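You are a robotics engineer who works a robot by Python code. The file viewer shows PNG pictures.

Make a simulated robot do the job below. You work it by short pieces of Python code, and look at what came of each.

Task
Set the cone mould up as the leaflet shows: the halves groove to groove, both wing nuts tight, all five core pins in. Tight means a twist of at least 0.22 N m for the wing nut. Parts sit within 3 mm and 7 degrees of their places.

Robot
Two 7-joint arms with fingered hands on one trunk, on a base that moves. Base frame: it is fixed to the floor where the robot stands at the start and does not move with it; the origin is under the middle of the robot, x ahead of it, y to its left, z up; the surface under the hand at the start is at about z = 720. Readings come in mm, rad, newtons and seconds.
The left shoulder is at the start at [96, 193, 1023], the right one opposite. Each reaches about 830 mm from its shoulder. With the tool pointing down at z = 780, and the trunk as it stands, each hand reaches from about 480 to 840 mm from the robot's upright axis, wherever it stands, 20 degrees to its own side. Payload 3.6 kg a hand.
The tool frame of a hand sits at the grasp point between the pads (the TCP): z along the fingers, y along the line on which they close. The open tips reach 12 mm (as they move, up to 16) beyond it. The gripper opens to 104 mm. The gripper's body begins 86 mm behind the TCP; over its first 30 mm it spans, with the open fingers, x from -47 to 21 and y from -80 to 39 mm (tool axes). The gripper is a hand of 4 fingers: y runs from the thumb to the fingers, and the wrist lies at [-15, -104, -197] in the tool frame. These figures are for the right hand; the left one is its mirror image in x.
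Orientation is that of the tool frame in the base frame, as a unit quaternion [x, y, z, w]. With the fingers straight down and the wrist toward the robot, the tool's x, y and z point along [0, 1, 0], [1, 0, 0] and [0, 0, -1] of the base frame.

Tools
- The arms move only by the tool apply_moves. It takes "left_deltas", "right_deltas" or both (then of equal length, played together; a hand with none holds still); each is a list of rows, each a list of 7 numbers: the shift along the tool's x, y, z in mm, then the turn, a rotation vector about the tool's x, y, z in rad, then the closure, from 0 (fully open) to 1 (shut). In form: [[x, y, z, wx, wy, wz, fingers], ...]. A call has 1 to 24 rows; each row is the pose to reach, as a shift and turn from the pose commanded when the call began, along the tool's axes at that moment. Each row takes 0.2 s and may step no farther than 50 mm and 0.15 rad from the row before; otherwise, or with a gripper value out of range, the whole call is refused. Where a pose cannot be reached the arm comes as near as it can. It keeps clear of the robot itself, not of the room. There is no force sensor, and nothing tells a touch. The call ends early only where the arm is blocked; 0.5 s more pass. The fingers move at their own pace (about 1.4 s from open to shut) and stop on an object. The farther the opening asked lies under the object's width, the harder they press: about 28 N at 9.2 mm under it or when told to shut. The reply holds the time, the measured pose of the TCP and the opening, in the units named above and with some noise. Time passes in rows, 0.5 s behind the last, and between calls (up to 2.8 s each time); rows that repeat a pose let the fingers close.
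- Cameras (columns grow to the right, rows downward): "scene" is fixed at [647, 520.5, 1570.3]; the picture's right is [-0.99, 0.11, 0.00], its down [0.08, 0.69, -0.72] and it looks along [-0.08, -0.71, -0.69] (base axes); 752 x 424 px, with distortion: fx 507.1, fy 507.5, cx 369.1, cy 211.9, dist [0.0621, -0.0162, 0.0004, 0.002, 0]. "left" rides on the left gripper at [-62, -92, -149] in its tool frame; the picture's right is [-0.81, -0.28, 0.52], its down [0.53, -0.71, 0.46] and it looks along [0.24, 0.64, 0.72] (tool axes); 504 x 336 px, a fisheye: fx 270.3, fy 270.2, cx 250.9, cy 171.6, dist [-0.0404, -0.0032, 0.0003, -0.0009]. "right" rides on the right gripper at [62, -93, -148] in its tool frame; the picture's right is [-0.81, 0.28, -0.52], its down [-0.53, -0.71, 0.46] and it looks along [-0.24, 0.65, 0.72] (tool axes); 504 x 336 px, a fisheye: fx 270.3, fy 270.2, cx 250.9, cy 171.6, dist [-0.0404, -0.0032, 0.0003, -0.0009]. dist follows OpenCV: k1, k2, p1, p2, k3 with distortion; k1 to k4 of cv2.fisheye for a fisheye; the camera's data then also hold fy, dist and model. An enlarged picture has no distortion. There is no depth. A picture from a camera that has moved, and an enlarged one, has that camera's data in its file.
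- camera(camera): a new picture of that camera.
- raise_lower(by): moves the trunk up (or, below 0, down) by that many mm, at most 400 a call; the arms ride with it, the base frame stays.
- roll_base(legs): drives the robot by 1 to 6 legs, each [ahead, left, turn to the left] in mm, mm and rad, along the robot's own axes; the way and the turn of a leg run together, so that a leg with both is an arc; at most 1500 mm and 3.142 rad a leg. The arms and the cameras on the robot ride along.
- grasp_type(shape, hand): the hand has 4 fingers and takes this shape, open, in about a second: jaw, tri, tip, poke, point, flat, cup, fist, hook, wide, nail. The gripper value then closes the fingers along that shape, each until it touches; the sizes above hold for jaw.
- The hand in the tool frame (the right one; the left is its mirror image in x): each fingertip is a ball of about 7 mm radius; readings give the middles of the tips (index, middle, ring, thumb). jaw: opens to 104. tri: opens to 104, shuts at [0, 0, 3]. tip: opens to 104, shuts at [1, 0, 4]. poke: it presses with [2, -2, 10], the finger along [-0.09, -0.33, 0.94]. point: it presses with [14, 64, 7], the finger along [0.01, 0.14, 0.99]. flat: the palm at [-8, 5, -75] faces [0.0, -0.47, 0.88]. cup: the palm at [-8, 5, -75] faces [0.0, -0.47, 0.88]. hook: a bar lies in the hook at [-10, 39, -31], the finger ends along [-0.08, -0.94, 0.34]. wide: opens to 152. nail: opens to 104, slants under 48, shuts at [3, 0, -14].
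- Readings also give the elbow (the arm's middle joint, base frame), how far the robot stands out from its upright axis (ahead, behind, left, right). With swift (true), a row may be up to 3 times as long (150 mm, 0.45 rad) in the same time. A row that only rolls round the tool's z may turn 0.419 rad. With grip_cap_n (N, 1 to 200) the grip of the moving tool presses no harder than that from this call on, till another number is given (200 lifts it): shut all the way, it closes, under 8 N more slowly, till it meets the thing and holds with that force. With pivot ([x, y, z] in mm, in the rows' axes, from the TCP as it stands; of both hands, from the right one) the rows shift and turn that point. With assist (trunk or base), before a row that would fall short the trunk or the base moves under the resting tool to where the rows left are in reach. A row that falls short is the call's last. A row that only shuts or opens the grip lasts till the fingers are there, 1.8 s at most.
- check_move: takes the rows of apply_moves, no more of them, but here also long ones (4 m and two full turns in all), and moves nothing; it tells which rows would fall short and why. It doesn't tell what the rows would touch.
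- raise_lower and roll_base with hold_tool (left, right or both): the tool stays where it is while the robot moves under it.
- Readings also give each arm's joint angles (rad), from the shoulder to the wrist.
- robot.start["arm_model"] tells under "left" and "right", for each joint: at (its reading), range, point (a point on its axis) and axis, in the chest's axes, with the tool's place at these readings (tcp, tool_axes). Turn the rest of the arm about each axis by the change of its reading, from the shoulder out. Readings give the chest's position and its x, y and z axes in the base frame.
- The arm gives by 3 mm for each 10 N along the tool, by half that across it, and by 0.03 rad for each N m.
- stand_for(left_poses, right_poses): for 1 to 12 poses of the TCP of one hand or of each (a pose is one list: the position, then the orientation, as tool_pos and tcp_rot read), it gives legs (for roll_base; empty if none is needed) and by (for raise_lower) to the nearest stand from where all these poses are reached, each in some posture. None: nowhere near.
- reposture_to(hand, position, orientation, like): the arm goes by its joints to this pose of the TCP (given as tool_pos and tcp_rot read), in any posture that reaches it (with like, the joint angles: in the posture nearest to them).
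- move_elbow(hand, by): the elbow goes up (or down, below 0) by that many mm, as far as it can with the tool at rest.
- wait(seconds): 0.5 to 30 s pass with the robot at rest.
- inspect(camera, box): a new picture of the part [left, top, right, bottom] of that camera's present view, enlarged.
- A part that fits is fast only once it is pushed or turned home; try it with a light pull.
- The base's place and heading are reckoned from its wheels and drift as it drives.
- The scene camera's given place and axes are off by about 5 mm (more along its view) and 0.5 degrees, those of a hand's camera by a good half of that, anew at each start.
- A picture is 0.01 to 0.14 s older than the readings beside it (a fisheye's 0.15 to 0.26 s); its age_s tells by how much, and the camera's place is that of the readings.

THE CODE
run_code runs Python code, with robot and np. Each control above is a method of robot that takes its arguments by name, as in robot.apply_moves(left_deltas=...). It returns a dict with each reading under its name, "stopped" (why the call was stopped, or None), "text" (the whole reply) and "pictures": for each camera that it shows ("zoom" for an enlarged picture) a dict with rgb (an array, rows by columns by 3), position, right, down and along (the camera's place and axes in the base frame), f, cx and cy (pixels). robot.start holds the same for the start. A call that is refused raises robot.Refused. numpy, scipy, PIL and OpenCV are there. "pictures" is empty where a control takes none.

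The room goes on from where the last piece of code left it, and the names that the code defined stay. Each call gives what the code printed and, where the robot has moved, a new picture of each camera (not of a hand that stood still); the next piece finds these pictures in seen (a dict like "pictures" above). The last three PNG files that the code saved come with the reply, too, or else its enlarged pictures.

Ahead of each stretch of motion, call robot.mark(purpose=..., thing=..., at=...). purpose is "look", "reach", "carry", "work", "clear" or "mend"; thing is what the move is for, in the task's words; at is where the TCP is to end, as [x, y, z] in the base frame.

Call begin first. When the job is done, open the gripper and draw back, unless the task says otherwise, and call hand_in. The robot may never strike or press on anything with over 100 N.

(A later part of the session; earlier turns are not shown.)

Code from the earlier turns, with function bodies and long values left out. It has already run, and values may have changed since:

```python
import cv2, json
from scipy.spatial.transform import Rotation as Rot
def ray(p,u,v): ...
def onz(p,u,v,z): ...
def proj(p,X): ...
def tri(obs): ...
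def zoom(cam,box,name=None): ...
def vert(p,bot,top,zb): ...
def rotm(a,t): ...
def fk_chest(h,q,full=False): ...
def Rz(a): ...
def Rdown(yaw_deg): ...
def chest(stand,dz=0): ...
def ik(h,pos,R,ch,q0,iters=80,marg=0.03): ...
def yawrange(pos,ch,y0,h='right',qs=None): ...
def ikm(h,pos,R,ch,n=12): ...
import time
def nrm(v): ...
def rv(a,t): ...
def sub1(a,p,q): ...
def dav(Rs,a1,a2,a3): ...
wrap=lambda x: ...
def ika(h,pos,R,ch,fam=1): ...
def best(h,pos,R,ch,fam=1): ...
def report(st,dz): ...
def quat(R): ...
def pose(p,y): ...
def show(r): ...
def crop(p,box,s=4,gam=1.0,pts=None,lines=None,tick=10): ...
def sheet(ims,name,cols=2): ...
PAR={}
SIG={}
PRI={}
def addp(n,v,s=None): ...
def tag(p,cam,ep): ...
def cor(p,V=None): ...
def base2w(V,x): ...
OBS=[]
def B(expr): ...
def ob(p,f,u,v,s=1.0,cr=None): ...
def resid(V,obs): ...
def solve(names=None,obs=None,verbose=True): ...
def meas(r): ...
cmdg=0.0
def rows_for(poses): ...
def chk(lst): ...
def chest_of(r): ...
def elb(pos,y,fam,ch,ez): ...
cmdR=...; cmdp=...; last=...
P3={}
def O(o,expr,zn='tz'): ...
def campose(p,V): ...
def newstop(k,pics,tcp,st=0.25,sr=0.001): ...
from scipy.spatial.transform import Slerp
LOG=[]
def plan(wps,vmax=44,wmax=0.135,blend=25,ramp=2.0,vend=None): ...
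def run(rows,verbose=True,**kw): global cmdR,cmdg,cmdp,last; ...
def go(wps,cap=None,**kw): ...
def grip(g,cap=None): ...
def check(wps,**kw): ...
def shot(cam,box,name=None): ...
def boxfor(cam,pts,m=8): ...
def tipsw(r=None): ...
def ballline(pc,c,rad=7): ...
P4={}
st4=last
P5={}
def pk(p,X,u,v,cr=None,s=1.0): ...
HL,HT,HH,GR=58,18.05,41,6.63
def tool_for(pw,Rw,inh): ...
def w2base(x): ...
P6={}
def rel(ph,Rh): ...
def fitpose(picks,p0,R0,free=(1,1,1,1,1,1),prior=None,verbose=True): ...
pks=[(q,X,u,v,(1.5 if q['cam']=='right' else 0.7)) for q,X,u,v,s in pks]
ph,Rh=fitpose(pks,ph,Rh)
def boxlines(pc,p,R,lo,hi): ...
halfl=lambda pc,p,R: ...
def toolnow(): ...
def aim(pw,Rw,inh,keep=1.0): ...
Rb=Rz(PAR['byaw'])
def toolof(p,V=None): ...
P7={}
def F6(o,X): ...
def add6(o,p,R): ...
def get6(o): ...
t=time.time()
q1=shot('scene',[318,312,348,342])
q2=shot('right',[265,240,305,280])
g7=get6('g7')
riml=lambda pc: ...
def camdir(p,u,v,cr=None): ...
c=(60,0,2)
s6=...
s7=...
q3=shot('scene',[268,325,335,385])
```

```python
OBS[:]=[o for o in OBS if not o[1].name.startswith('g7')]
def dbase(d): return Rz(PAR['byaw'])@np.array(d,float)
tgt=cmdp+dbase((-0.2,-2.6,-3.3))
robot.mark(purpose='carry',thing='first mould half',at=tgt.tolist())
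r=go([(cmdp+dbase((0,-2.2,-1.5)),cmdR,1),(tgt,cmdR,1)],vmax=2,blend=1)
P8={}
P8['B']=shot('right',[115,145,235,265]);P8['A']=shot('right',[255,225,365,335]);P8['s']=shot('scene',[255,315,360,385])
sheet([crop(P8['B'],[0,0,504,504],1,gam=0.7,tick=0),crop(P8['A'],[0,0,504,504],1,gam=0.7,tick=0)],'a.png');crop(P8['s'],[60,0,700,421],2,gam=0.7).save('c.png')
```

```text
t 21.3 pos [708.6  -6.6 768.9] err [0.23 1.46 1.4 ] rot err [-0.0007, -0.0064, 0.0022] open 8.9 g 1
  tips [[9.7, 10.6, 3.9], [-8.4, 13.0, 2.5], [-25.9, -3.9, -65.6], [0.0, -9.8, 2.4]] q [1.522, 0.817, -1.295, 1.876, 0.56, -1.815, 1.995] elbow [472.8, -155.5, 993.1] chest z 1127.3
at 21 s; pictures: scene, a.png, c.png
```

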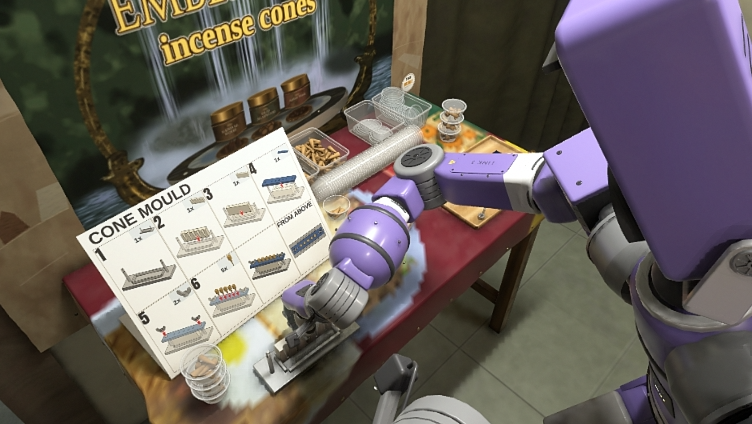

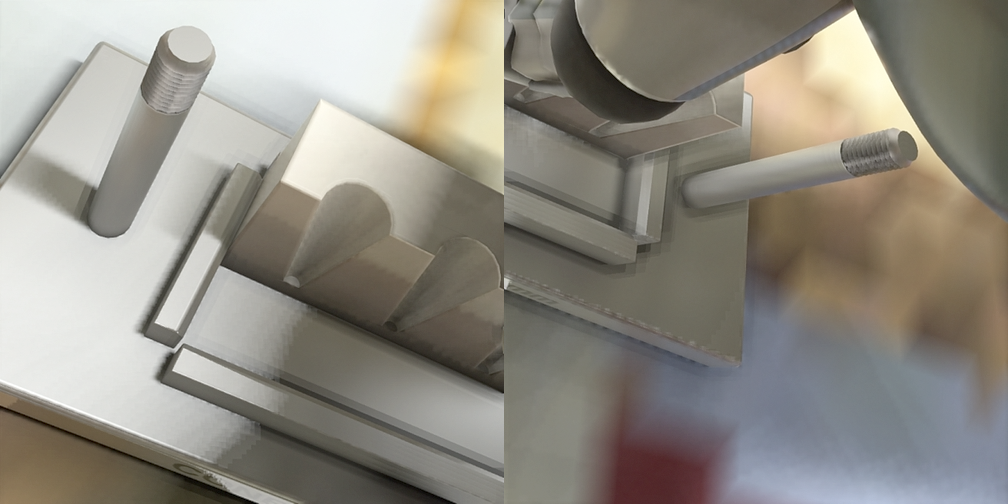

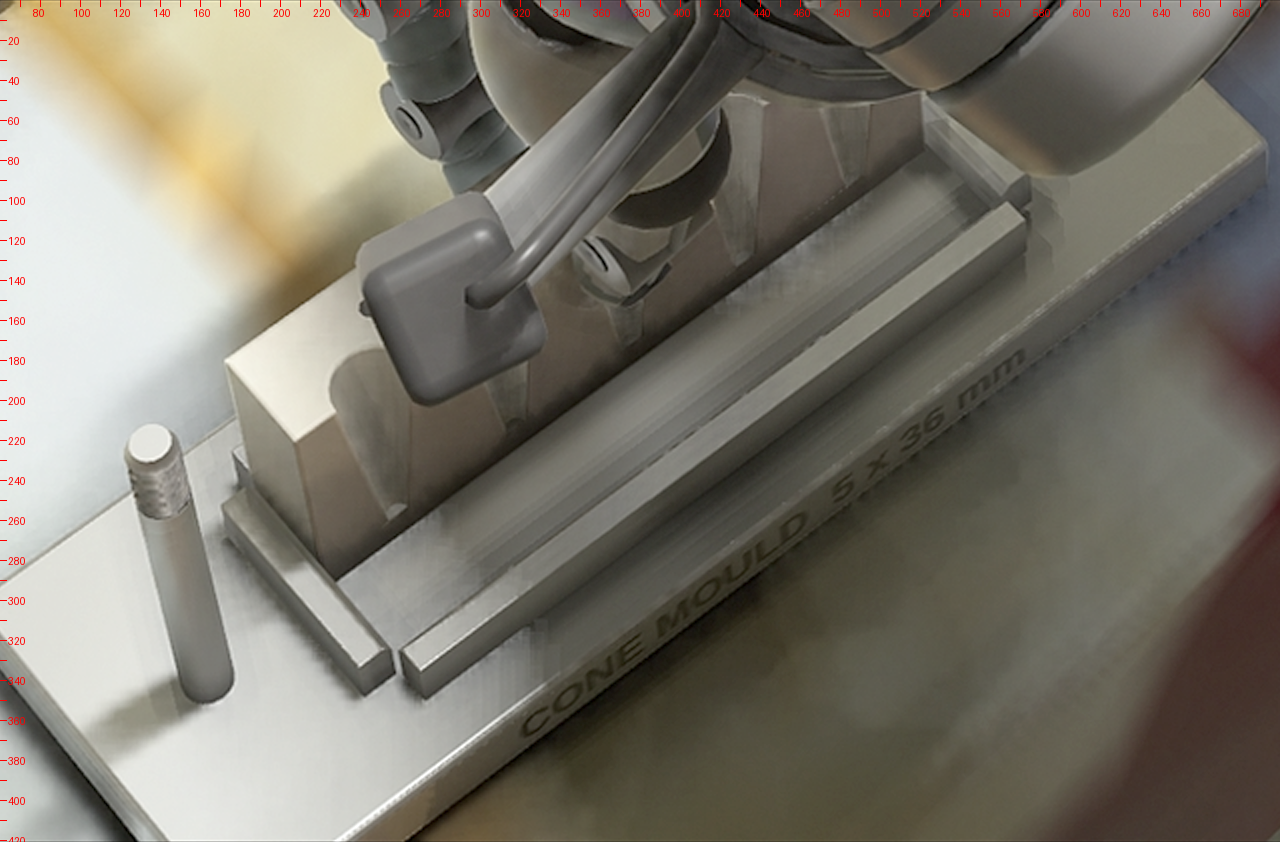

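```python
def localize(k,pics,picks,st=1.0,sr=0.002,keep=True):
    newstop(k,pics,last['right_tool_pos'],st,sr);n0=len(OBS)
    for a in picks: ob(*a)
    solve([f'{k}_{a}{i}' for a in 'tr' for i in range(3)],OBS[n0:])
    if not keep: del OBS[n0:]
localize('k8',P8.values(),[(P8['B'],B(e),u,v,1.2) for e,u,v in [('sp,0,hs',189,44),('pl+rt,-sl,rh',237,162.5),('pl+rt,sl,rh',154,322),('pl+rt,sl,0',145,334),('pl,sl,0',173,346),('ll,pw+rt,rh',172,368),('ll,pw+rt,0',161,380)]]+[(P8['A'],B(e),u-504,v,1.5) for e,u,v in [('-sp,0,hs',907,146),('-ll,pw+rt,rh',636,261),('-pl-rt,sl,rh',660,241)]],keep=False)
c=(60,0,2)
pks=[pk(P8['s'],X,u,v,c) for X,u,v in [((HL,-HT,HH),225,360),((HL,0,HH),296,442),((44,0,5),396,514),((22,0,5),515,429),((0,0,5),632,344),((-22,0,5),745,262),((-44,0,5),856,182)]]
pks+=[pk(P8['B'],X,u,v,None,1.5) for X,u,v in [((HL,-HT,HH),319,99),((HL,0,HH),279,180),((HL,0,0),222,266),((44+GR,0,HH),317,200),((44-GR,0,HH),391,235),((22+GR,0,HH),435,256),((22-GR,0,HH),500,287)]]
pks+=[pk(P8['A'],X,u-504,v,None,1.5) for X,u,v in [((-HL,0,HH),741,126),((-HL,0,0),626,159),((-44-GR,0,HH),714,113)]]
ph,Rh=fitpose(pks,base2w(PAR,(0,0,0)),Rb);rel(ph,Rh)
```

```text
k8_t0=0.6029(0.1) k8_t1=1.821(0.13) k8_t2=-0.6161(0.28) k8_r0=0.002058(0.0019) k8_r1=0.0001004(0.0018) k8_r2=0.001284(0.0014)
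rms 0.7255588800722049
fit pos [702.8    1.62 730.86] ypr [35.6   0.19 -0.19] sd [0.114, 0.298, 0.4123, 0.0042, 0.0037, 0.0026] 
  res [0.3, 1.1, -0.1, 0.8, 1.7, 0.1, 1.1, -0.4, 0.3, 0.1, 0.1, -0.1, -0.3, -0.3, 0.7, -0.1, 0.7, 0.1, -2.2, -2.2, 2.2, -0.1, -0.8, -0.7, -0.7, -0.3, -1.1, 0.1, -0.3, 0.0, 0.4, -0.4, 0.5, 0.3]
in base frame [ 0.31 -0.5   0.38] ypr [-0.04  0.19 -0.19]
at 21 s; pictures: none, as the robot has not moved
```

```python
h1c=O('h1','0,-9,hh')(PAR);h1yaw=np.degrees(PAR['h1yaw'])+90-360-4;print(h1c,h1yaw)
robot.mark(purpose='clear',thing='first mould half',at=(cmdp+[0,0,60]).tolist())
r=grip(0.6)
wps=[(cmdp+[0,0,72],cmdR,0.6),([520,-210,850],-92,0.6),(h1c+[8,10,75],h1yaw,0.6),(h1c+[0,0,30],h1yaw,0.6)]
rows=plan(wps,blend=36);print(len(rows));t=robot.check_move(right_deltas=rows_for(rows))['text'];print(t)
if t.startswith('every'):
    robot.mark(purpose='reach',thing='second mould half',at=h1c.tolist())
    r=run(rows)
```

```text
[ 347.14 -395.2   762.5 ] -129.13230074597027
t 22.9 pos [708.1  -6.4 766.9] err [-0.27  1.66 -0.6 ] rot err [-0.0017, -0.0025, 0.0003] open 45.6 g 0.6
  tips [[8.7, 27.5, 4.2], [-8.4, 28.1, 3.4], [-24.6, -7.2, -54.5], [0.1, -31.2, 2.2]] q [1.52, 0.815, -1.297, 1.874, 0.559, -1.815, 1.995] elbow [472.7, -156.4, 993.7] chest z 1127.2
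17
every row is in reach
right fingertips at the last pose, as now bent (base frame): [[336.0, -423.0, 789.0], [323.0, -412.0, 789.0], [332.0, -374.0, 848.0], [367.0, -373.0, 791.0]]
t 27.0 pos [ 345.4 -395.3  790.4] err [-1.74 -0.1  -2.1 ] rot err [-0.0032, -0.0031, -0.0004] open 44.5 g 0.6
  tips [[8.7, 27.5, 4.2], [-8.4, 28.1, 3.4], [-24.6, -7.2, -54.5], [1.5, -29.7, 2.4]] q [1.342, 2.0, -1.578, 1.894, 1.089, -1.218, 2.443] elbow [200.7, -244.4, 1190.3] chest z 1127.5
at 27 s; pictures: scene, right
```

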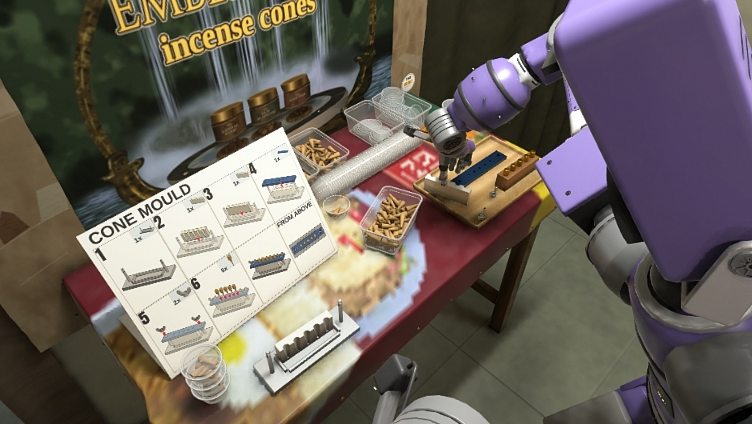

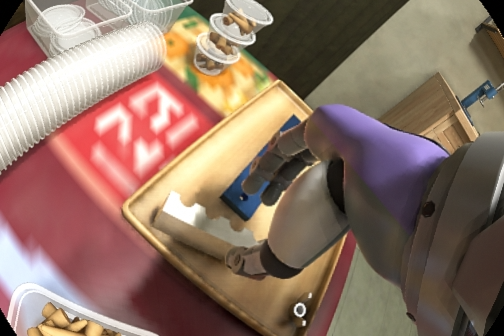

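```python
P9={}
P9['m']=shot('scene',[262,305,362,378]);P9['h']=shot('right',[145,165,275,295]);P9['n']=shot('right',[275,285,325,335]);P9['s']=shot('scene',[412,150,482,210])
P9['rack']=shot('scene',[488,143,548,196]);P9['nuts']=shot('scene',[468,183,512,226])
crop(P9['m'],[60,0,700,421],2).save('a.png');crop(P9['h'],[0,0,504,504],2).save('b.png')
sheet([crop(P9['n'],[0,0,504,504],1,tick=0),crop(P9['s'],[100,0,650,421],1,tick=0)],'c.png')
```

```text
at 27 s; pictures: a.png, b.png, c.png
```

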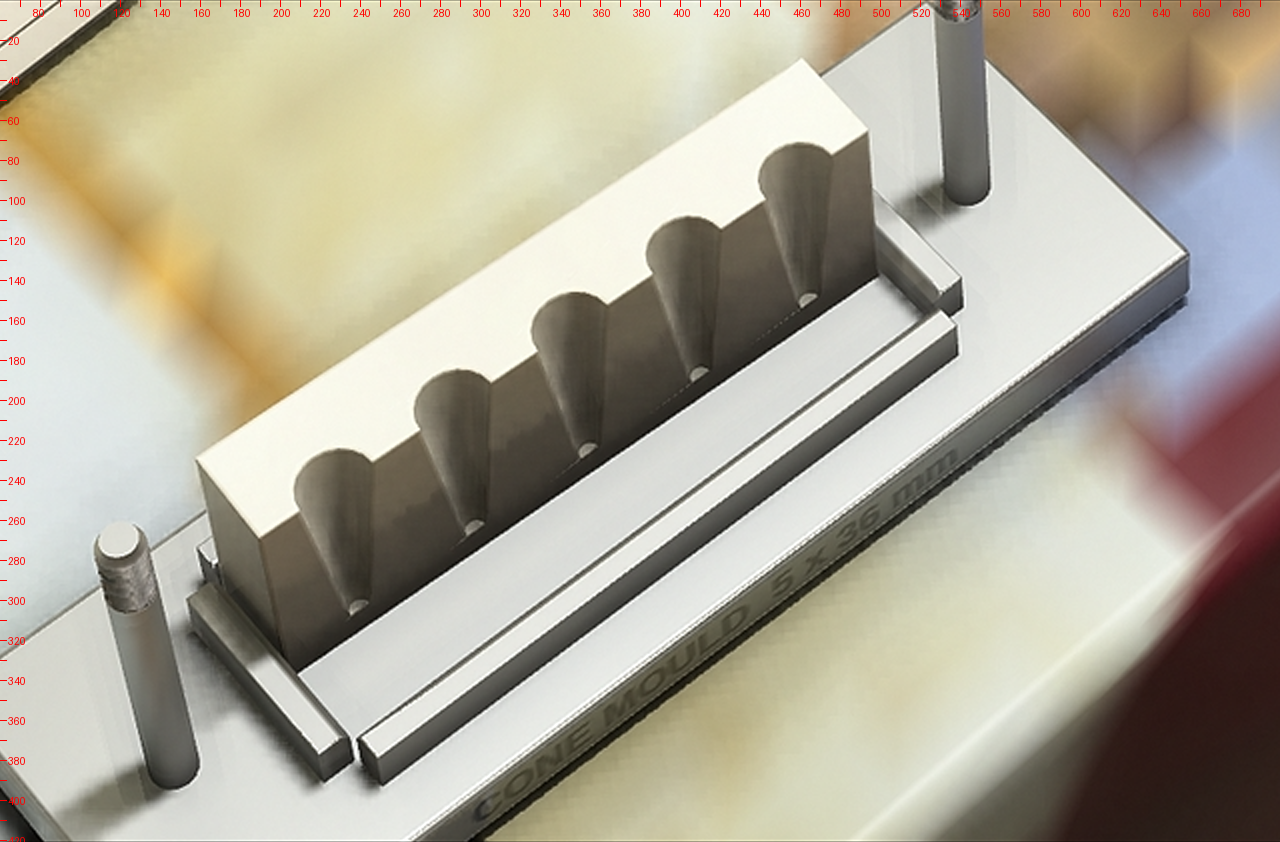

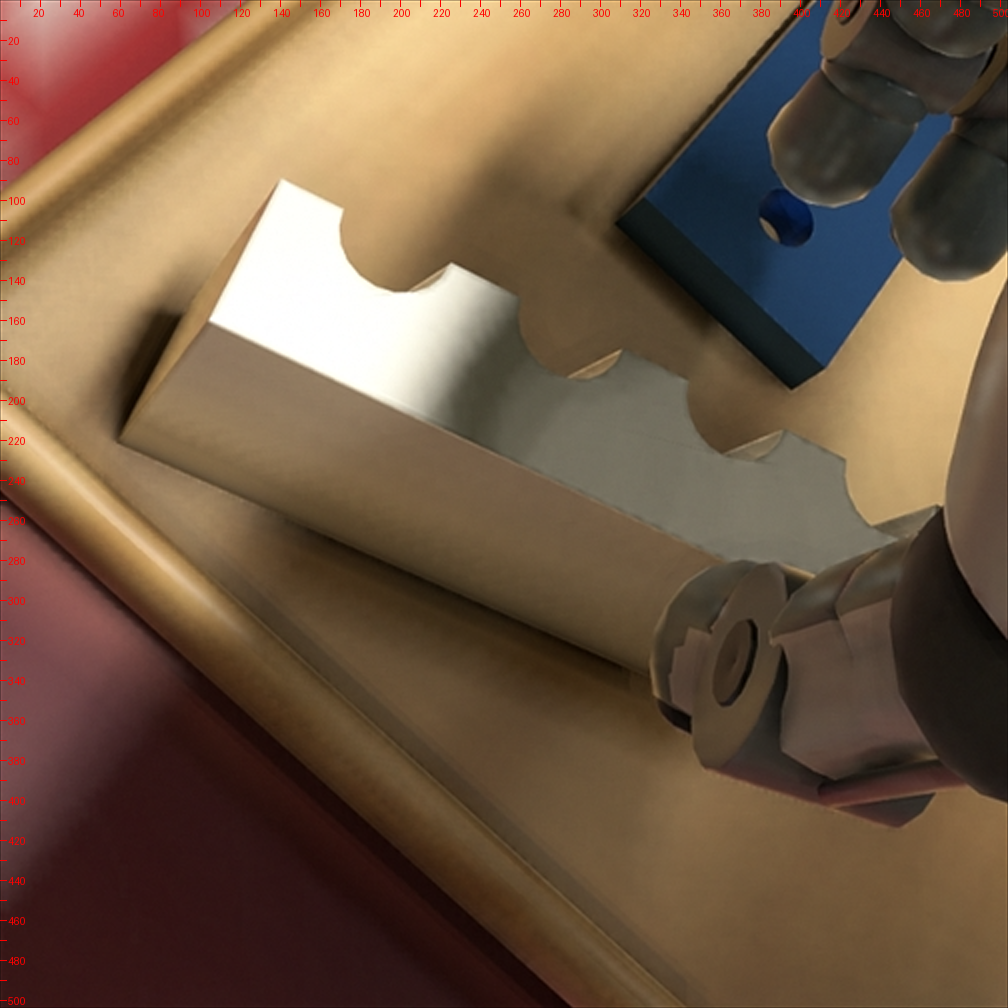

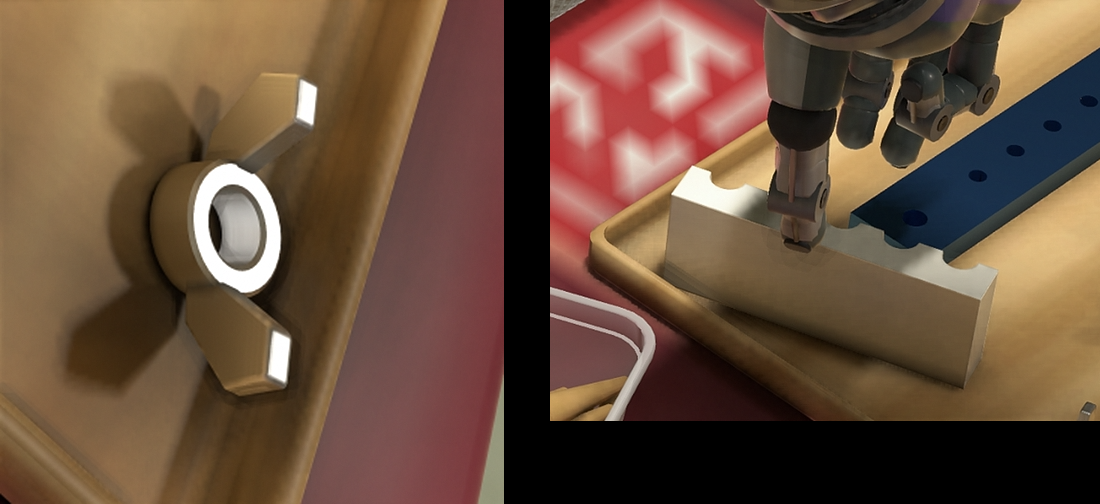

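```python
print('k9 cam-cmd',toolof(P9['h'])[0]-cmdp,'read-cmd',meas(last)[0]-cmdp)
print('k8 cam-cmd',toolof(P8['B'])[0]-LOG[4][0],'vis-cmd',toolof(P8['B'],PAR)[0]-LOG[4][0])
def setprior(k,p,cm,rd):
    camp=toolof(p)[0];m=(np.array(rd)+camp+1.3*np.array(cm))/3.3-camp
    for i in range(3): PRI[f'{k}_t{i}']=float(m[i]);SIG[f'{k}_t{i}']=0.6
newstop('k9',P9.values(),last['right_tool_pos'],1.0,0.002);setprior('k9',P9['h'],cmdp,last['right_tool_pos'])
setprior('k3',P3['h2'],[300,-488,845],[301.1,-488.7,844.6]);setprior('k4',P4['h2'],LOG[0][0],st4['right_tool_pos']);setprior('k6',P6['B'],LOG[2][0],LOG[2][3]['right_tool_pos']);setprior('k7',P7['B'],LOG[3][0],LOG[3][3]['right_tool_pos'])
c=(0,0,2)
for o,e,u,v in [('h1','-hl,0,hh',281,179),('h1','-hl,-ht,hh',208,320),('h1','-hl,-ht,0',118,440),('h1','-2*pp-gr,0,hh',343,209),('h1','-2*pp+gr,0,hh',452,263),('h1','-pp-gr,0,hh',518,297),('h1','-pp+gr,0,hh',623,349),('h1','-gr,0,hh',688,381),('h1','gr,0,hh',783,430),
  ('r','rl,-rw,0',615,222),('r','rl,-rw,rth',643,200),('r','rl,rw,0',792,390),('r','rl,rw,rth',826,367),('r','sp,0,rth',786,217)]: ob(P9['h'],O(o,e),u,v,1.0,c)
for n,v in dict(s1x=PAR['bx'],s1y=PAR['by'],s1yaw=PAR['byaw']).items(): addp(n,v,None)
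c=(60,0,2)
for e,u,v in [('hl,-ht,hh',196,459),('hl,0,hh',261,538),('-hl,-ht,hh',803,58),('-hl,0,hh',868,131),('-hl,0,0',878,276)]: ob(P9['m'],O('s1',e,'bz'),u,v,0.7,c)
for e,u,v in [('sp,0,hs',119,540),('pl+rt,sl,0',324,783),('ll,pw+rt,0',384,786),('-ll,pw+rt,0',958,355),('-pl-rt,sl,rh',963,277)]: ob(P9['m'],B(e),u,v,0.7,c)
for n in [n for n in PAR if n[:2] in ('g7','k8')]: pass
def active(): return [n for n in PAR if n[:2] not in ('g7','k8')]
solve(active())
rel(np.array([PAR['s1x'],PAR['s1y'],PAR['bz']]),Rz(PAR['s1yaw']))
for nm,p,cm in (('k3',P3['h2'],[300,-488,845]),('k4',P4['h2'],LOG[0][0]),('k6',P6['B'],LOG[2][0]),('k7',P7['B'],LOG[3][0]),('k9',P9['h'],cmdp)): print(nm,'vis-cmd',toolof(p,PAR)[0]-cm)
def tipsv(p,r=None):
    tp,tR=toolof(p,PAR);return np.array((r or last)['right_fingertips'])@tR.T+tp
tw=tipsv(P9['h']);print(tw,O('h1','0,-9,hh')(PAR))
sheet([crop(P9['h'],[330,0,504,174],3,lines=[ballline(cor(P9['h']),c) for c in tw],tick=0),crop(P9['s'],[290,70,500,270],3,gam=0.6,lines=[ballline(cor(P9['s']),c) for c in tw],tick=0)],'a.png')
```

```text
k9 cam-cmd [-2.   -0.26 -2.18] read-cmd [-1.74 -0.1  -2.1 ]
k8 cam-cmd [-0.84 -0.88  1.53] vis-cmd [-0.24  0.94  0.91]
scene_t0=-4.874(2.2) scene_r0=0.004048(0.0011) scene_t1=1.007(2.2) scene_r1=0.01033(0.0019) scene_t2=-7.081(2.2) scene_r2=-0.002497(0.0018) right_t0=-3.133(1.4) right_r0=0.0004023(0.0014) right_t1=0.816(1.3) right_r1=-0.003435(0.0014) right_t2=-2.781(1.9) right_r2=0.0001581(0.0012) left_t0=-0.4368(2.1) left_r0=0.002047(0.0036) left_t1=0.5949(2) left_r1=0.0008307(0.0036) left_t2=-1.733(2.4) left_r2=0.0005887(0.0036) dx=1.454(1.4) dy=2.076(1.3) dth=0.002833(0.0021) bx=702.3(0.58) by=2.488(0.59) bz=731(2.6) byaw=0.6224(0.0011) sp=80.08(0.084) hs=65.71(0.18) pl=58.55(0.094) pw=18.61(0.078) rt=5.761(0.073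) rh=8.563(0.1) ll=57.88(0.074) sl=17.9(0.044) ch=1.605(0.22) bl=99.08(0.29) bw=34.2(0.23) h1x=342.7(0.54) h1y=-400.9(0.52) h1yaw=2.528(0.0017) h2x=294.1(0.58) h2y=-485.7(0.55) h2yaw=0.6531(0.002) tz=722.1(2.6) hl=57.91(0.078) ht=18.06(0.088) hh=41.16(0.21) gr=6.642(0.056) pp=22(0.046) rx=240(0.59) ry=-481.5(0.56) ryaw=0.6331(0.0014) rl=95.08(0.14) rw=17.96(0.074) rth=9.407(0.21) k0_t0=-0.04524(0.95) k0_r0=0.001216(0.0015) k0_t1=-0.09532(0.95) k0_r1=0.0002768(0.0015) k0_t2=-0.7751(0.77) k0_r2=0.000834(0.0019) k1_t0=-0.02923(0.6) k1_r0=0.0006872(0.0016) k1_t1=-0.6566(0.63) k1_r1=0.0001479(0.0017) k1_t2=-1.148(0.48) k1_r2=-5.588e-05(0.0012) k2_t0=0.2361(0.66) k2_r0=0.001563(0.0018) k2_t1=1.128(0.74) k2_r1=0.0002007(0.0016) k2_t2=-0.9956(0.66) k2_r2=-9.18e-05(0.0014) k3_t0=0.3417(0.41) k3_r0=0.0002582(0.0018) k3_t1=1.054(0.42) k3_r1=1.759e-06(0.0016) k3_t2=-0.536(0.47) k3_r2=0.0008502(0.0012) k4_t0=0.9312(0.41) k4_r0=-0.0008542(0.0018) k4_t1=0.8359(0.43) k4_r1=0.001192(0.0017) k4_t2=0.7887(0.43) k4_r2=-0.001131(0.0013) k6_t0=-0.1758(0.39) k6_r0=-0.001752(0.0018) k6_t1=0.6812(0.39) k6_r1=0.001259(0.0017) k6_t2=-0.6742(0.44) k6_r2=0.0004673(0.0013) k7_t0=-0.04056(0.39) k7_r0=-0.000161(0.0016) k7_t1=-0.3879(0.39) k7_r1=-0.0007743(0.0017) k7_t2=2.383(0.47) k7_r2=-5.735e-05(0.0014) g6x=700.4(0.6) g6y=7.372(0.67) g6z=754.8(2.6) g6a0=0.6291(0.0026) g6a1=0.006806(0.0035) g6a2=-0.01525(0.0045) k9_t0=1.058(0.55) k9_r0=0.00067(0.0018) k9_t1=0.009093(0.54) k9_r1=0.0001086(0.0017) k9_t2=2.337(0.59) k9_r2=-0.0005975(0.0016) s1x=701.3(0.59) s1y=3.856(0.62) s1yaw=0.5872(0.0023)
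rms 0.6676716270383951
  out right h2:pp+gr,0,hh 193.8 141.8 [2.14 0.49]
  out scene h1:-hl,-ht,0 159.2 298.8 [-1.1   2.12]
  out scene g6[ 58.   -18.05  41.  ] 172.2 156.8 [-1.03 -2.56]
  out scene g6[-58.   0.   0.] 526.2 47.8 [ 1.05 -4.3 ]
in base frame [0.05 1.65 0.  ] ypr [-2.02  0.    0.  ]
k3 vis-cmd [ 0.14 -0.28 -1.09]
k4 vis-cmd [-0.84 -0.39 -0.9 ]
k6 vis-cmd [-0.84 -0.1   0.52]
k7 vis-cmd [ 0.54 -0.14  0.42]
k9 vis-cmd [-0.94 -0.25  0.16]
[[ 335.57 -422.28  788.52]
 [ 321.94 -411.93  789.24]
 [ 331.53 -374.12  847.03]
 [ 366.15 -373.4   790.23]] [ 347.86 -393.57  763.24]
at 27 s; pictures: a.png
```

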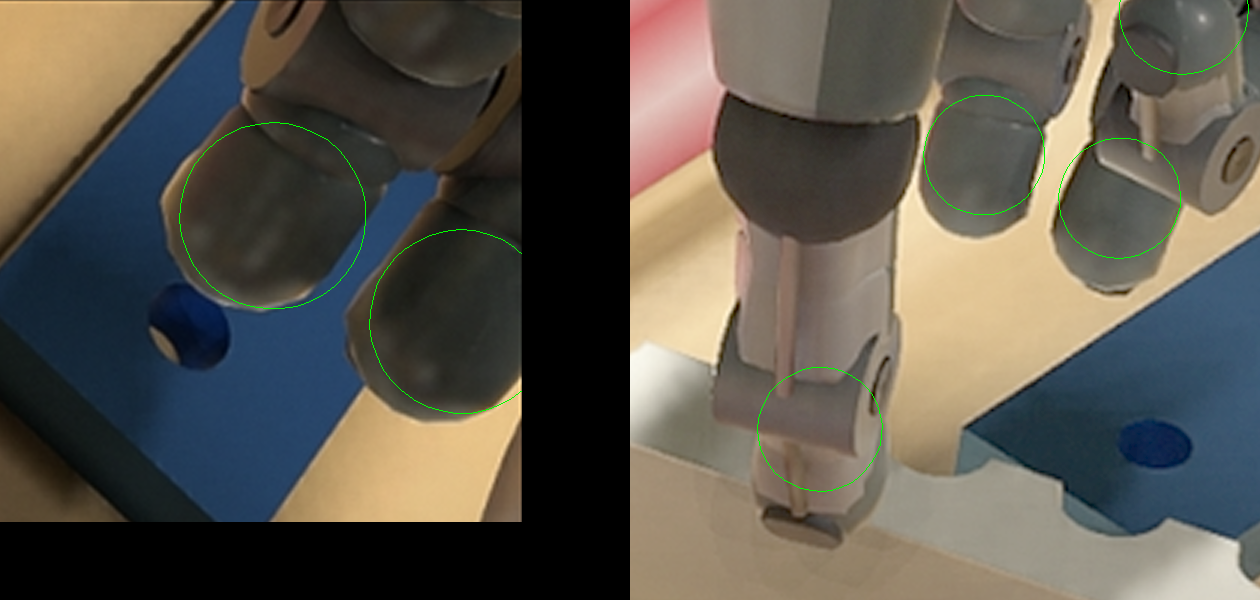

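```python
r=robot.wait(seconds=0.5);last=r;print(r['time'],'read-cmd',meas(r)[0]-cmdp,r['right_fingertips'],r['right_joint angles'])
P10={}
P10['h']=shot('right',[145,165,275,295]);P10['s']=shot('scene',[412,150,482,210]);P10['n']=shot('right',[275,285,325,335])
print('cam-cmd',toolof(P10['h'])[0]-cmdp)
def shift(a,b,box):
    l,t,r_,bt=box;g=lambda p:cv2.cvtColor(p['rgb'],cv2.COLOR_RGB2GRAY).astype(np.float32)
    A=g(a)[t:bt,l:r_];Bm=g(b)[max(0,t-30):bt+30,max(0,l-30):r_+30];m=cv2.matchTemplate(Bm,A,cv2.TM_CCOEFF_NORMED);y,x=np.unravel_index(m.argmax(),m.shape)
    sub=lambda v,i:0 if i in(0,len(v)-1) else (v[i-1]-v[i+1])/(2*(v[i-1]-2*v[i]+v[i+1]))
    return np.array([x+sub(m[y],x)-(l-max(0,l-30)),y+sub(m[:,x],y)-(t-max(0,t-30))]),m.max()
print('right cam: half',shift(P9['h'],P10['h'],(90,70,240,180)),'nut',shift(P9['n'],P10['n'],(140,60,330,400)))
print('scene: thumb',shift(P9['s'],P10['s'],(315,120,385,230)),'half',shift(P9['s'],P10['s'],(470,240,560,390)))
```

```text
27.5 read-cmd [-1.54  0.2  -1.8 ] [[8.7, 27.5, 4.2], [-8.4, 28.1, 3.4], [-24.6, -7.2, -54.5], [1.5, -29.7, 2.4]] [1.342, 2.0, -1.578, 1.895, 1.089, -1.22, 2.443]
cam-cmd [-1.86 -0.05 -1.89]
right cam: half (array([ 1.47, -6.46]), np.float32(0.9799073)) nut (array([10.36, -2.34]), np.float32(0.9887031))
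scene: thumb (array([-0.16, -0.1 ]), np.float32(0.99509037)) half (array([0.01, 0.  ]), np.float32(0.9996352))
at 28 s; pictures: scene, 092_zoom.png, 093_zoom.png, 094_zoom.png
```

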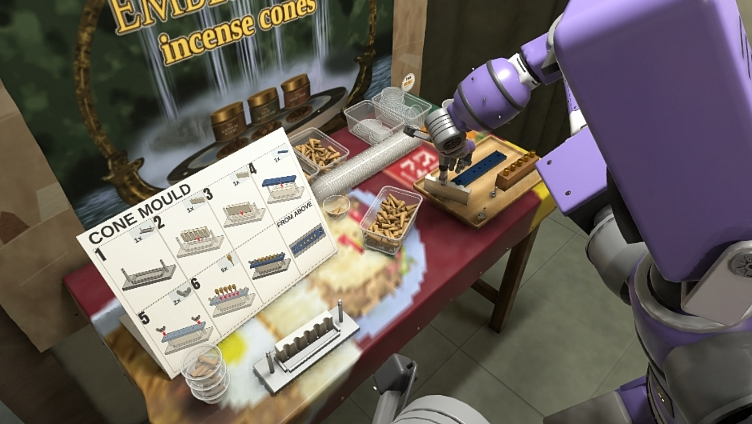

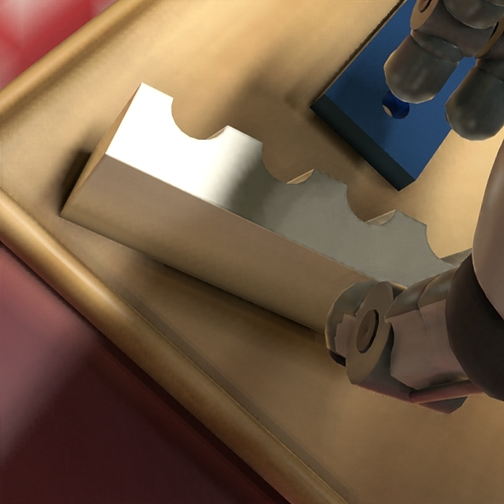

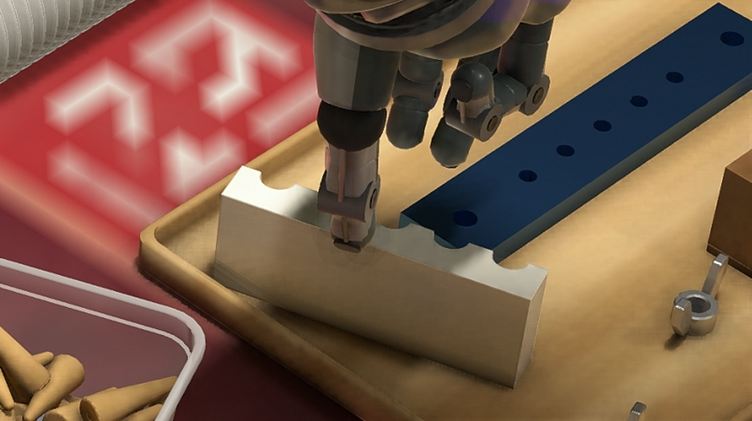

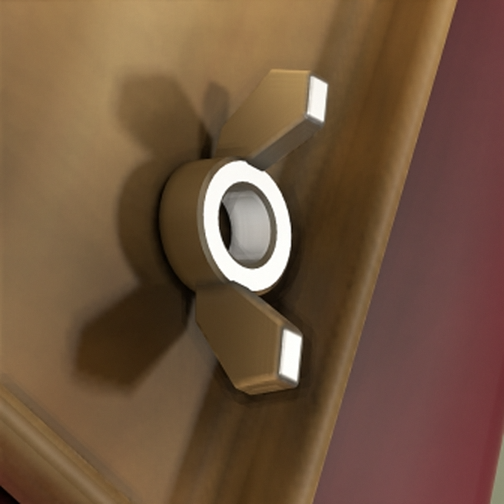

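```python
def track(a,b,u,v,w=14):
    u0,v0=int(round(u)),int(round(v));s,m=shift(a,b,(max(0,u0-w),max(0,v0-w),u0+w+1,v0+w+1));return u+s[0],v+s[1],m
newstop('k10',P10.values(),last['right_tool_pos'],1.0,0.002);setprior('k10',P10['h'],cmdp,last['right_tool_pos'])
for (p,f,u,v,s) in list(OBS):
    if p is P9['h']:
        u2,v2,m=track(P9['h'],P10['h'],u,v)
        if m>0.9: ob(P10['h'],f,u2,v2,1.0)
for k in ('k3','k4','k6','k7','k9'):
    PRI[f'{k}_t2']+=1.0;SIG[f'{k}_t2']=1.2
    for i in range(3): SIG[f'{k}_r{i}']=0.003
OBS[:]=[o for o in OBS if not o[1].name.startswith('g6')]
def active(): return [n for n in PAR if n[:2] not in ('g6','g7','k8')]
solve(active())
for nm,p,cm in (('k10',P10['h'],cmdp),): print(nm,'vis-cmd',toolof(p,PAR)[0]-cm)
rel(np.array([PAR['s1x'],PAR['s1y'],PAR['bz']]),Rz(PAR['s1yaw']))
tw=tipsv(P10['h']);print(tw,O('h1','0,-9,hh')(PAR))
sheet([crop(P10['h'],[330,0,504,174],3,lines=[ballline(cor(P10['h']),c) for c in tw],tick=0),crop(P10['s'],[290,70,500,270],3,gam=0.6,lines=[ballline(cor(P10['s']),c) for c in tw],tick=0)],'a.png')
```

```text
scene_t0=-4.516(2.2) scene_r0=0.004864(0.0012) scene_t1=1.321(2.2) scene_r1=0.01032(0.0019) scene_t2=-6.575(2.2) scene_r2=-0.002059(0.0018) right_t0=-3.002(1.4) right_r0=-5.517e-05(0.0014) right_t1=0.9752(1.2) right_r1=-0.004095(0.0014) right_t2=-2.502(1.9) right_r2=0.0004485(0.0013) left_t0=-0.3585(2.1) left_r0=0.002303(0.0037) left_t1=0.4022(2) left_r1=0.0009706(0.0036) left_t2=-2.171(2.4) left_r2=0.0005779(0.0036) dx=1.622(1.4) dy=2.316(1.3) dth=0.002828(0.0022) bx=702.1(0.52) by=2.437(0.55) bz=731.7(2.6) byaw=0.6222(0.0012) sp=80.03(0.084) hs=65.71(0.17) pl=58.51(0.096) pw=18.59(0.078) rt=5.755(0.073) rh=8.572(0.1) ll=57.82(0.076) sl=17.89(0.044) ch=1.584(0.22) bl=98.99(0.29) bw=34.17(0.23) h1x=342.6(0.46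) h1y=-401(0.44) h1yaw=2.528(0.0017) h2x=293.9(0.5) h2y=-485.6(0.47) h2yaw=0.653(0.002) tz=722.7(2.6) hl=57.89(0.079) ht=18.05(0.083) hh=41.11(0.2) gr=6.615(0.05) pp=21.98(0.044) rx=239.9(0.51) ry=-481.4(0.48) ryaw=0.6329(0.0015) rl=95.02(0.14) rw=17.94(0.068) rth=9.39(0.19) k0_t0=-0.0303(0.95) k0_r0=0.001176(0.0015) k0_t1=-0.06714(0.95) k0_r1=-0.0002476(0.0015) k0_t2=-0.2302(0.74) k0_r2=0.0008237(0.0019) k1_t0=-0.005331(0.58) k1_r0=0.0005237(0.0016) k1_t1=-0.6493(0.6) k1_r1=-3.505e-05(0.0017) k1_t2=-0.3511(0.52) k1_r2=-0.0001462(0.0013) k2_t0=0.3013(0.65) k2_r0=0.001446(0.0018) k2_t1=1.06(0.72) k2_r1=-0.0001012(0.0016) k2_t2=-0.4177(0.65) k2_r2=-0.0001464(0.0014) k3_t0=0.3843(0.41) k3_r0=0.0002535(0.0024) k3_t1=1.05(0.43) k3_r1=0.0001311(0.0021) k3_t2=0.1587(0.55) k3_r2=0.0008877(0.0014) k4_t0=0.9492(0.41) k4_r0=-0.001767(0.0024) k4_t1=0.9372(0.42) k4_r1=0.001819(0.0022) k4_t2=1.604(0.52) k4_r2=-0.001582(0.0015) k6_t0=-0.2142(0.39) k6_r0=-0.0007803(0.0021) k6_t1=0.6084(0.39) k6_r1=0.001898(0.0023) k6_t2=0.5934(0.57) k6_r2=0.0006575(0.0017) k7_t0=-0.1171(0.39) k7_r0=-0.000867(0.002) k7_t1=-0.3829(0.39) k7_r1=-0.001457(0.0023) k7_t2=3.477(0.59) k7_r2=0.0003474(0.0017) k9_t0=1.166(0.43) k9_r0=0.0009326(0.0025) k9_t1=-0.0706(0.42) k9_r1=0.0003411(0.0022) k9_t2=3.484(0.62) k9_r2=-0.0007746(0.002) s1x=701.1(0.53) s1y=3.831(0.57) s1yaw=0.5872(0.0023) k10_t0=0.7472(0.43) k10_r0=0.001144(0.0019) k10_t1=0.1625(0.42) k10_r1=6.833e-05(0.0017) k10_t2=0.7538(0.48) k10_r2=-0.0001248(0.0016)
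rms 0.5897251792780388
  out right h2:pp+gr,0,hh 193.8 141.8 [2.23 0.55]
  out scene h1:-hl,-ht,0 159.2 298.8 [-1.09  2.05]
  out right h1:-pp-gr,0,hh 265.1 144.0 [-2.52 -1.13]
k10 vis-cmd [-1.12  0.11 -1.14]
in base frame [0.06 1.67 0.  ] ypr [-2.01  0.    0.  ]
[[ 335.42 -421.92  787.24]
 [ 321.78 -411.59  787.97]
 [ 331.36 -373.75  845.73]
 [ 365.95 -373.02  788.92]] [ 347.74 -393.6   763.81]
at 28 s; pictures: a.png
```

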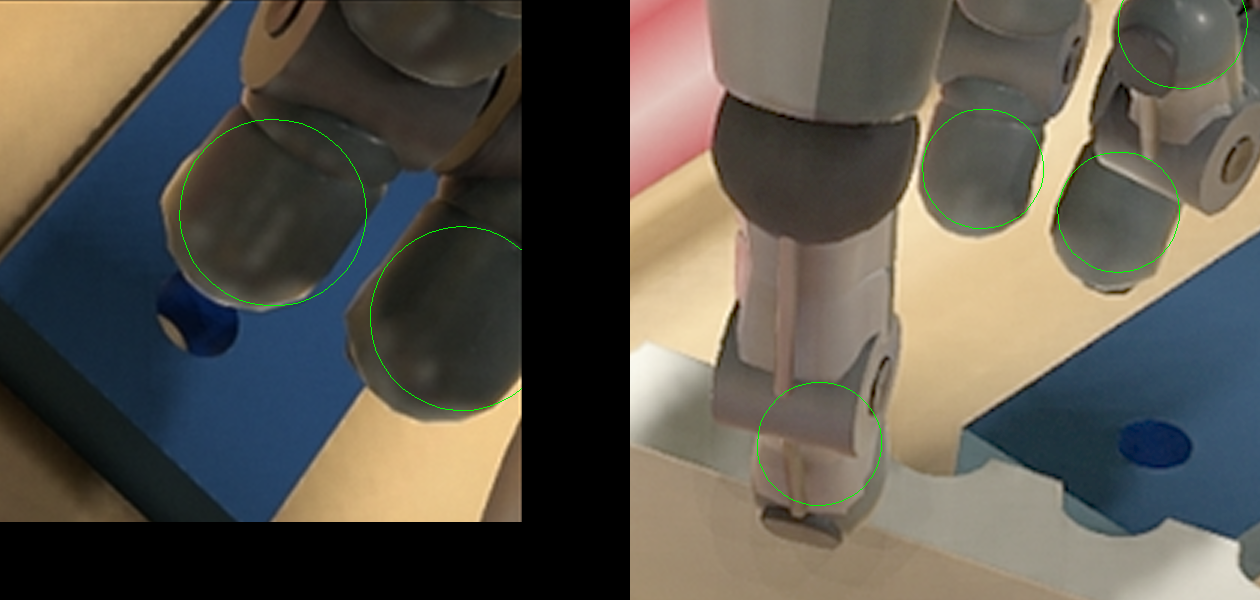

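```python
def settle(rows):
    (p0,R0_,g0)=rows[-2] if len(rows)>1 else (cmdp,cmdR,cmdg);(p1,R1,g1)=rows[-1]
    d=np.linalg.norm(p1-p0);f=min(0.3,0.25/max(d,1e-6))
    Rm=Slerp([0,1],Rot.from_matrix([R0_,R1]))(1-f).as_matrix()
    return rows[:-1]+[(p1+(p0-p1)*f,Rm,g1),(p1,R1,g1)]
def go(wps,cap=None,st=True,**kw):
    rows=plan(wps,**kw)
    if st: rows=settle(rows)
    return run(rows,**({'grip_cap_n':cap} if cap else {}))
h1c=O('h1','0,-9,hh')(PAR)
tgt=h1c+[0.8,-0.1,0.5]
robot.mark(purpose='reach',thing='second mould half',at=tgt.tolist())
r=go([(tgt,h1yaw,0.68)],vmax=14,st=False)
r=grip(1.0,cap=12)
P11={}
P11['h']=shot('right',[145,140,285,280]);P11['s']=shot('scene',[418,158,474,208]);P11['e']=shot('right',[270,215,345,290])
crop(P11['h'],[0,0,504,504],2).save('a.png');crop(P11['s'],[100,0,650,421],2,gam=0.7).save('b.png');crop(P11['e'],[0,0,504,504],1).save('c.png')
```

```text
t 28.8 pos [ 349.5 -392.6  763.6] err [ 0.96  1.1  -0.71] rot err [-0.0032, -0.0031, -0.0004] open 31.3 g 0.68
  tips [[8.4, 21.3, 2.8], [-7.5, 19.5, 2.2], [-25.1, -7.6, -57.0], [0.9, -17.5, 2.1]] q [1.325, 1.934, -1.623, 1.857, 1.058, -1.18, 2.501] elbow [216.1, -252.0, 1176.7] chest z 1127.5
t 30.1 pos [ 349.5 -392.6  763.7] err [ 0.96  1.1  -0.61] rot err [-0.0039, -0.005, -0.0004] open 14.7 g 1.0
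  tips [[8.5, 13.1, 4.5], [-8.7, 13.8, 4.4], [-24.9, -7.2, -58.0], [1.1, -15.1, 2.0]] q [1.325, 1.936, -1.623, 1.857, 1.058, -1.18, 2.501] elbow [216.1, -252.0, 1176.7] chest z 1127.4
at 30 s; pictures: scene, right, a.png, b.png, c.png
```

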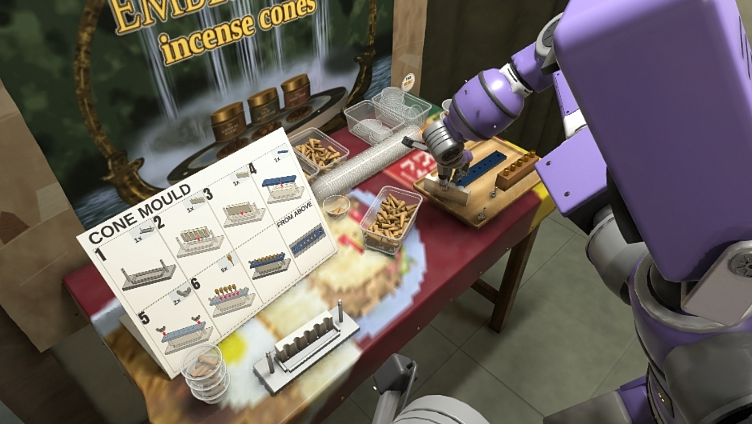

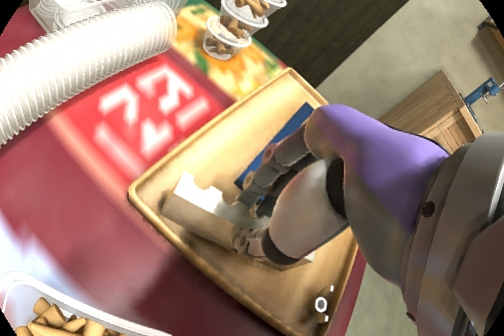

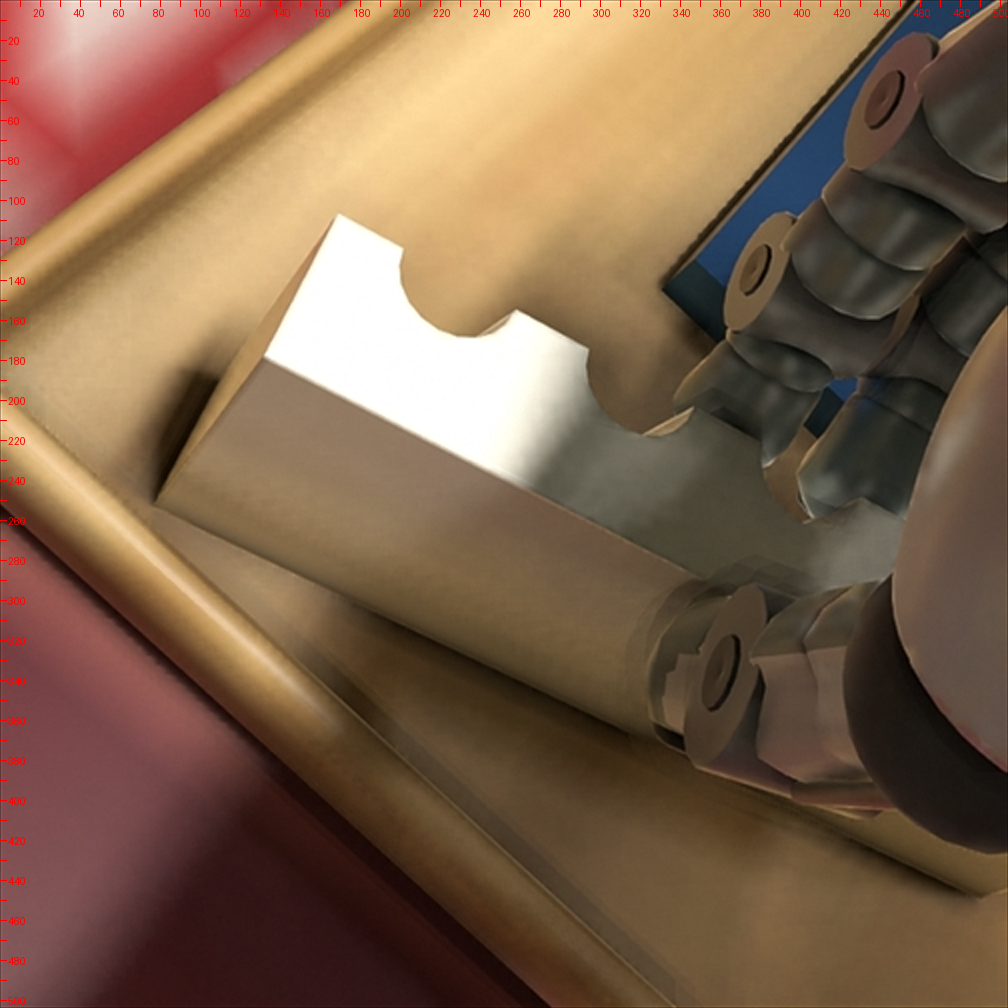

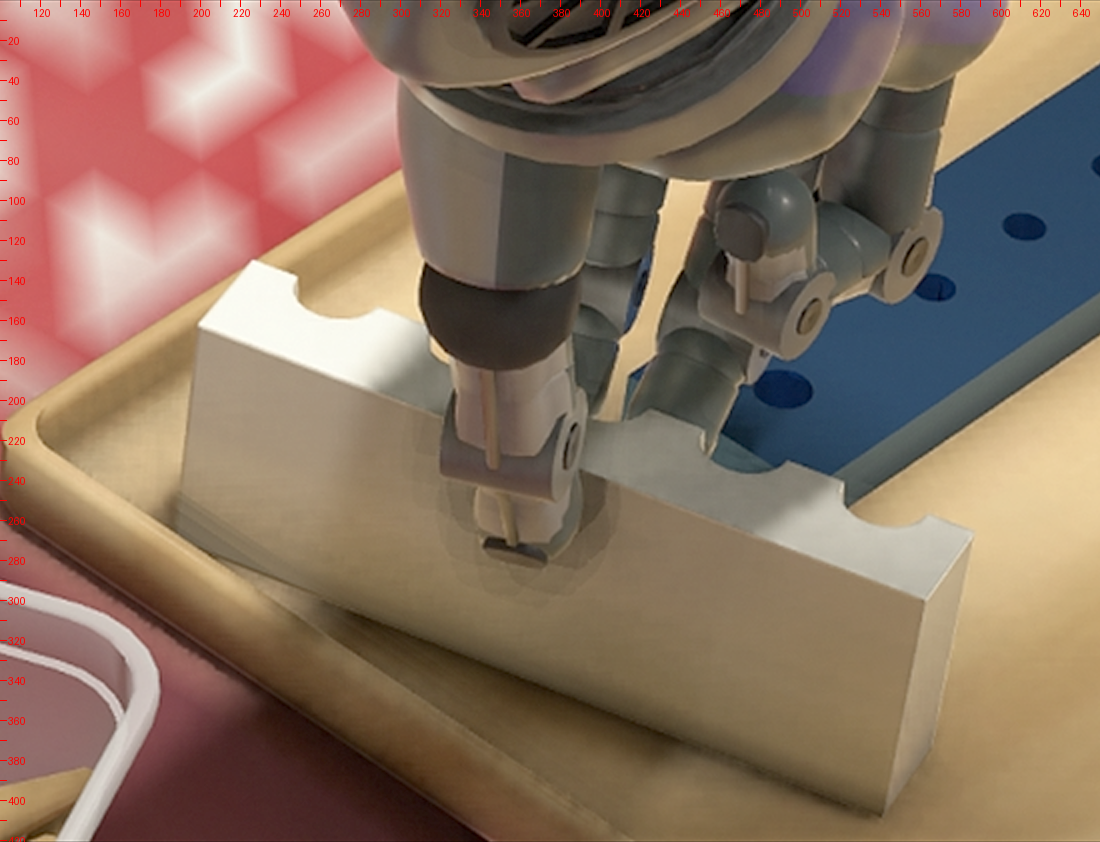

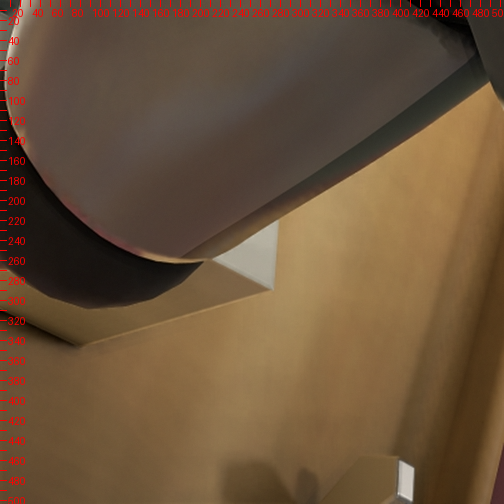

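```python
c=(0,0,2)
pks=[pk(P11['h'],X,u,v,c,1.2) for X,u,v in [((-HL,0,HH),338,214),((-HL,-HT,HH),264,356),((-HL,-HT,0),155,503),((-44-GR,0,HH),404,248),((-44+GR,0,HH),516,310),((-22-GR,0,HH),588,349),((-22+GR,0,HH),695,407)]]
pks+=[pk(P11['e'],(HL,-HT,HH),274,289,None,1.5),pk(P11['e'],(HL,-HT,0),83,346,None,2)]
ph,Rh=fitpose(pks,np.array([PAR['h1x'],PAR['h1y'],PAR['tz']]),Rz(PAR['h1yaw']))
tp,tR=toolof(P11['h']);inh=(tR.T@(ph-tp),tR.T@Rh);print(inh)
robot.mark(purpose='carry',thing='second mould half',at=base2w(PAR,(0,9,53)).tolist())
r=go([(cmdp+[0,0,22],cmdR,1)],vmax=14)
P12={}
P12['h']=shot('right',[145,140,285,280]);P12['e']=shot('right',[270,215,345,290])
for q,X,u,v,s in pks: print(X,np.round(np.array(track(q,P12['h'] if q is P11['h'] else P12['e'],u,v))-[u,v,0],2))
sheet([crop(P12['h'],[0,0,504,504],1,tick=0),crop(P12['e'],[0,0,504,504],1,tick=0)],'a.png')
```

```text
fit pos [ 342.68 -400.87  721.95] ypr [144.27  -0.04  -0.17] sd [0.3393, 0.1794, 0.4272, 0.0058, 0.0052, 0.0033] 
  res [-0.0, -0.3, 0.2, -0.1, -0.2, 0.6, -0.4, 0.2, 0.2, -0.1, 0.4, -0.1, -0.0, -0.4, -0.6, 0.4, 0.7, -0.4]
(array([ 0.26,  7.33, 42.01]), array([[-1.  ,  0.06,  0.  ],
       [ 0.06,  1.  ,  0.  ],
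       [-0.  ,  0.01, -1.  ]]))
t 31.3 pos [ 348.9 -393.5  787.1] err [0.36 0.2  0.79] rot err [-0.0039, -0.005, -0.0004] open 13.6 g 1
  tips [[7.7, 12.4, 4.2], [-8.7, 13.8, 4.4], [-24.3, -4.7, -65.6], [1.1, -15.1, 2.0]] q [1.326, 1.986, -1.574, 1.89, 1.086, -1.213, 2.459] elbow [204.4, -246.5, 1184.9] chest z 1127.5
[-58.   0.  41.] [ 11.1  -12.83   0.92]
[-58.   -18.05  41.  ] [  9.21 -17.85   0.88]
[-58.   -18.05   0.  ] [-2.97  3.52  0.7 ]
[-50.63   0.    41.  ] [  9.94 -12.18   0.99]
[-37.37   0.    41.  ] [ 7.66 -9.04  0.95]
[-28.63   0.    41.  ] [ 5.84 -8.73  0.88]
[-15.37   0.    41.  ] [ 5.38 -4.84  0.7 ]
[ 58.   -18.05  41.  ] [-1.26 17.45  0.91]
[ 58.   -18.05   0.  ] [30.    5.91  0.55]
at 31 s; pictures: scene, right, a.png
```

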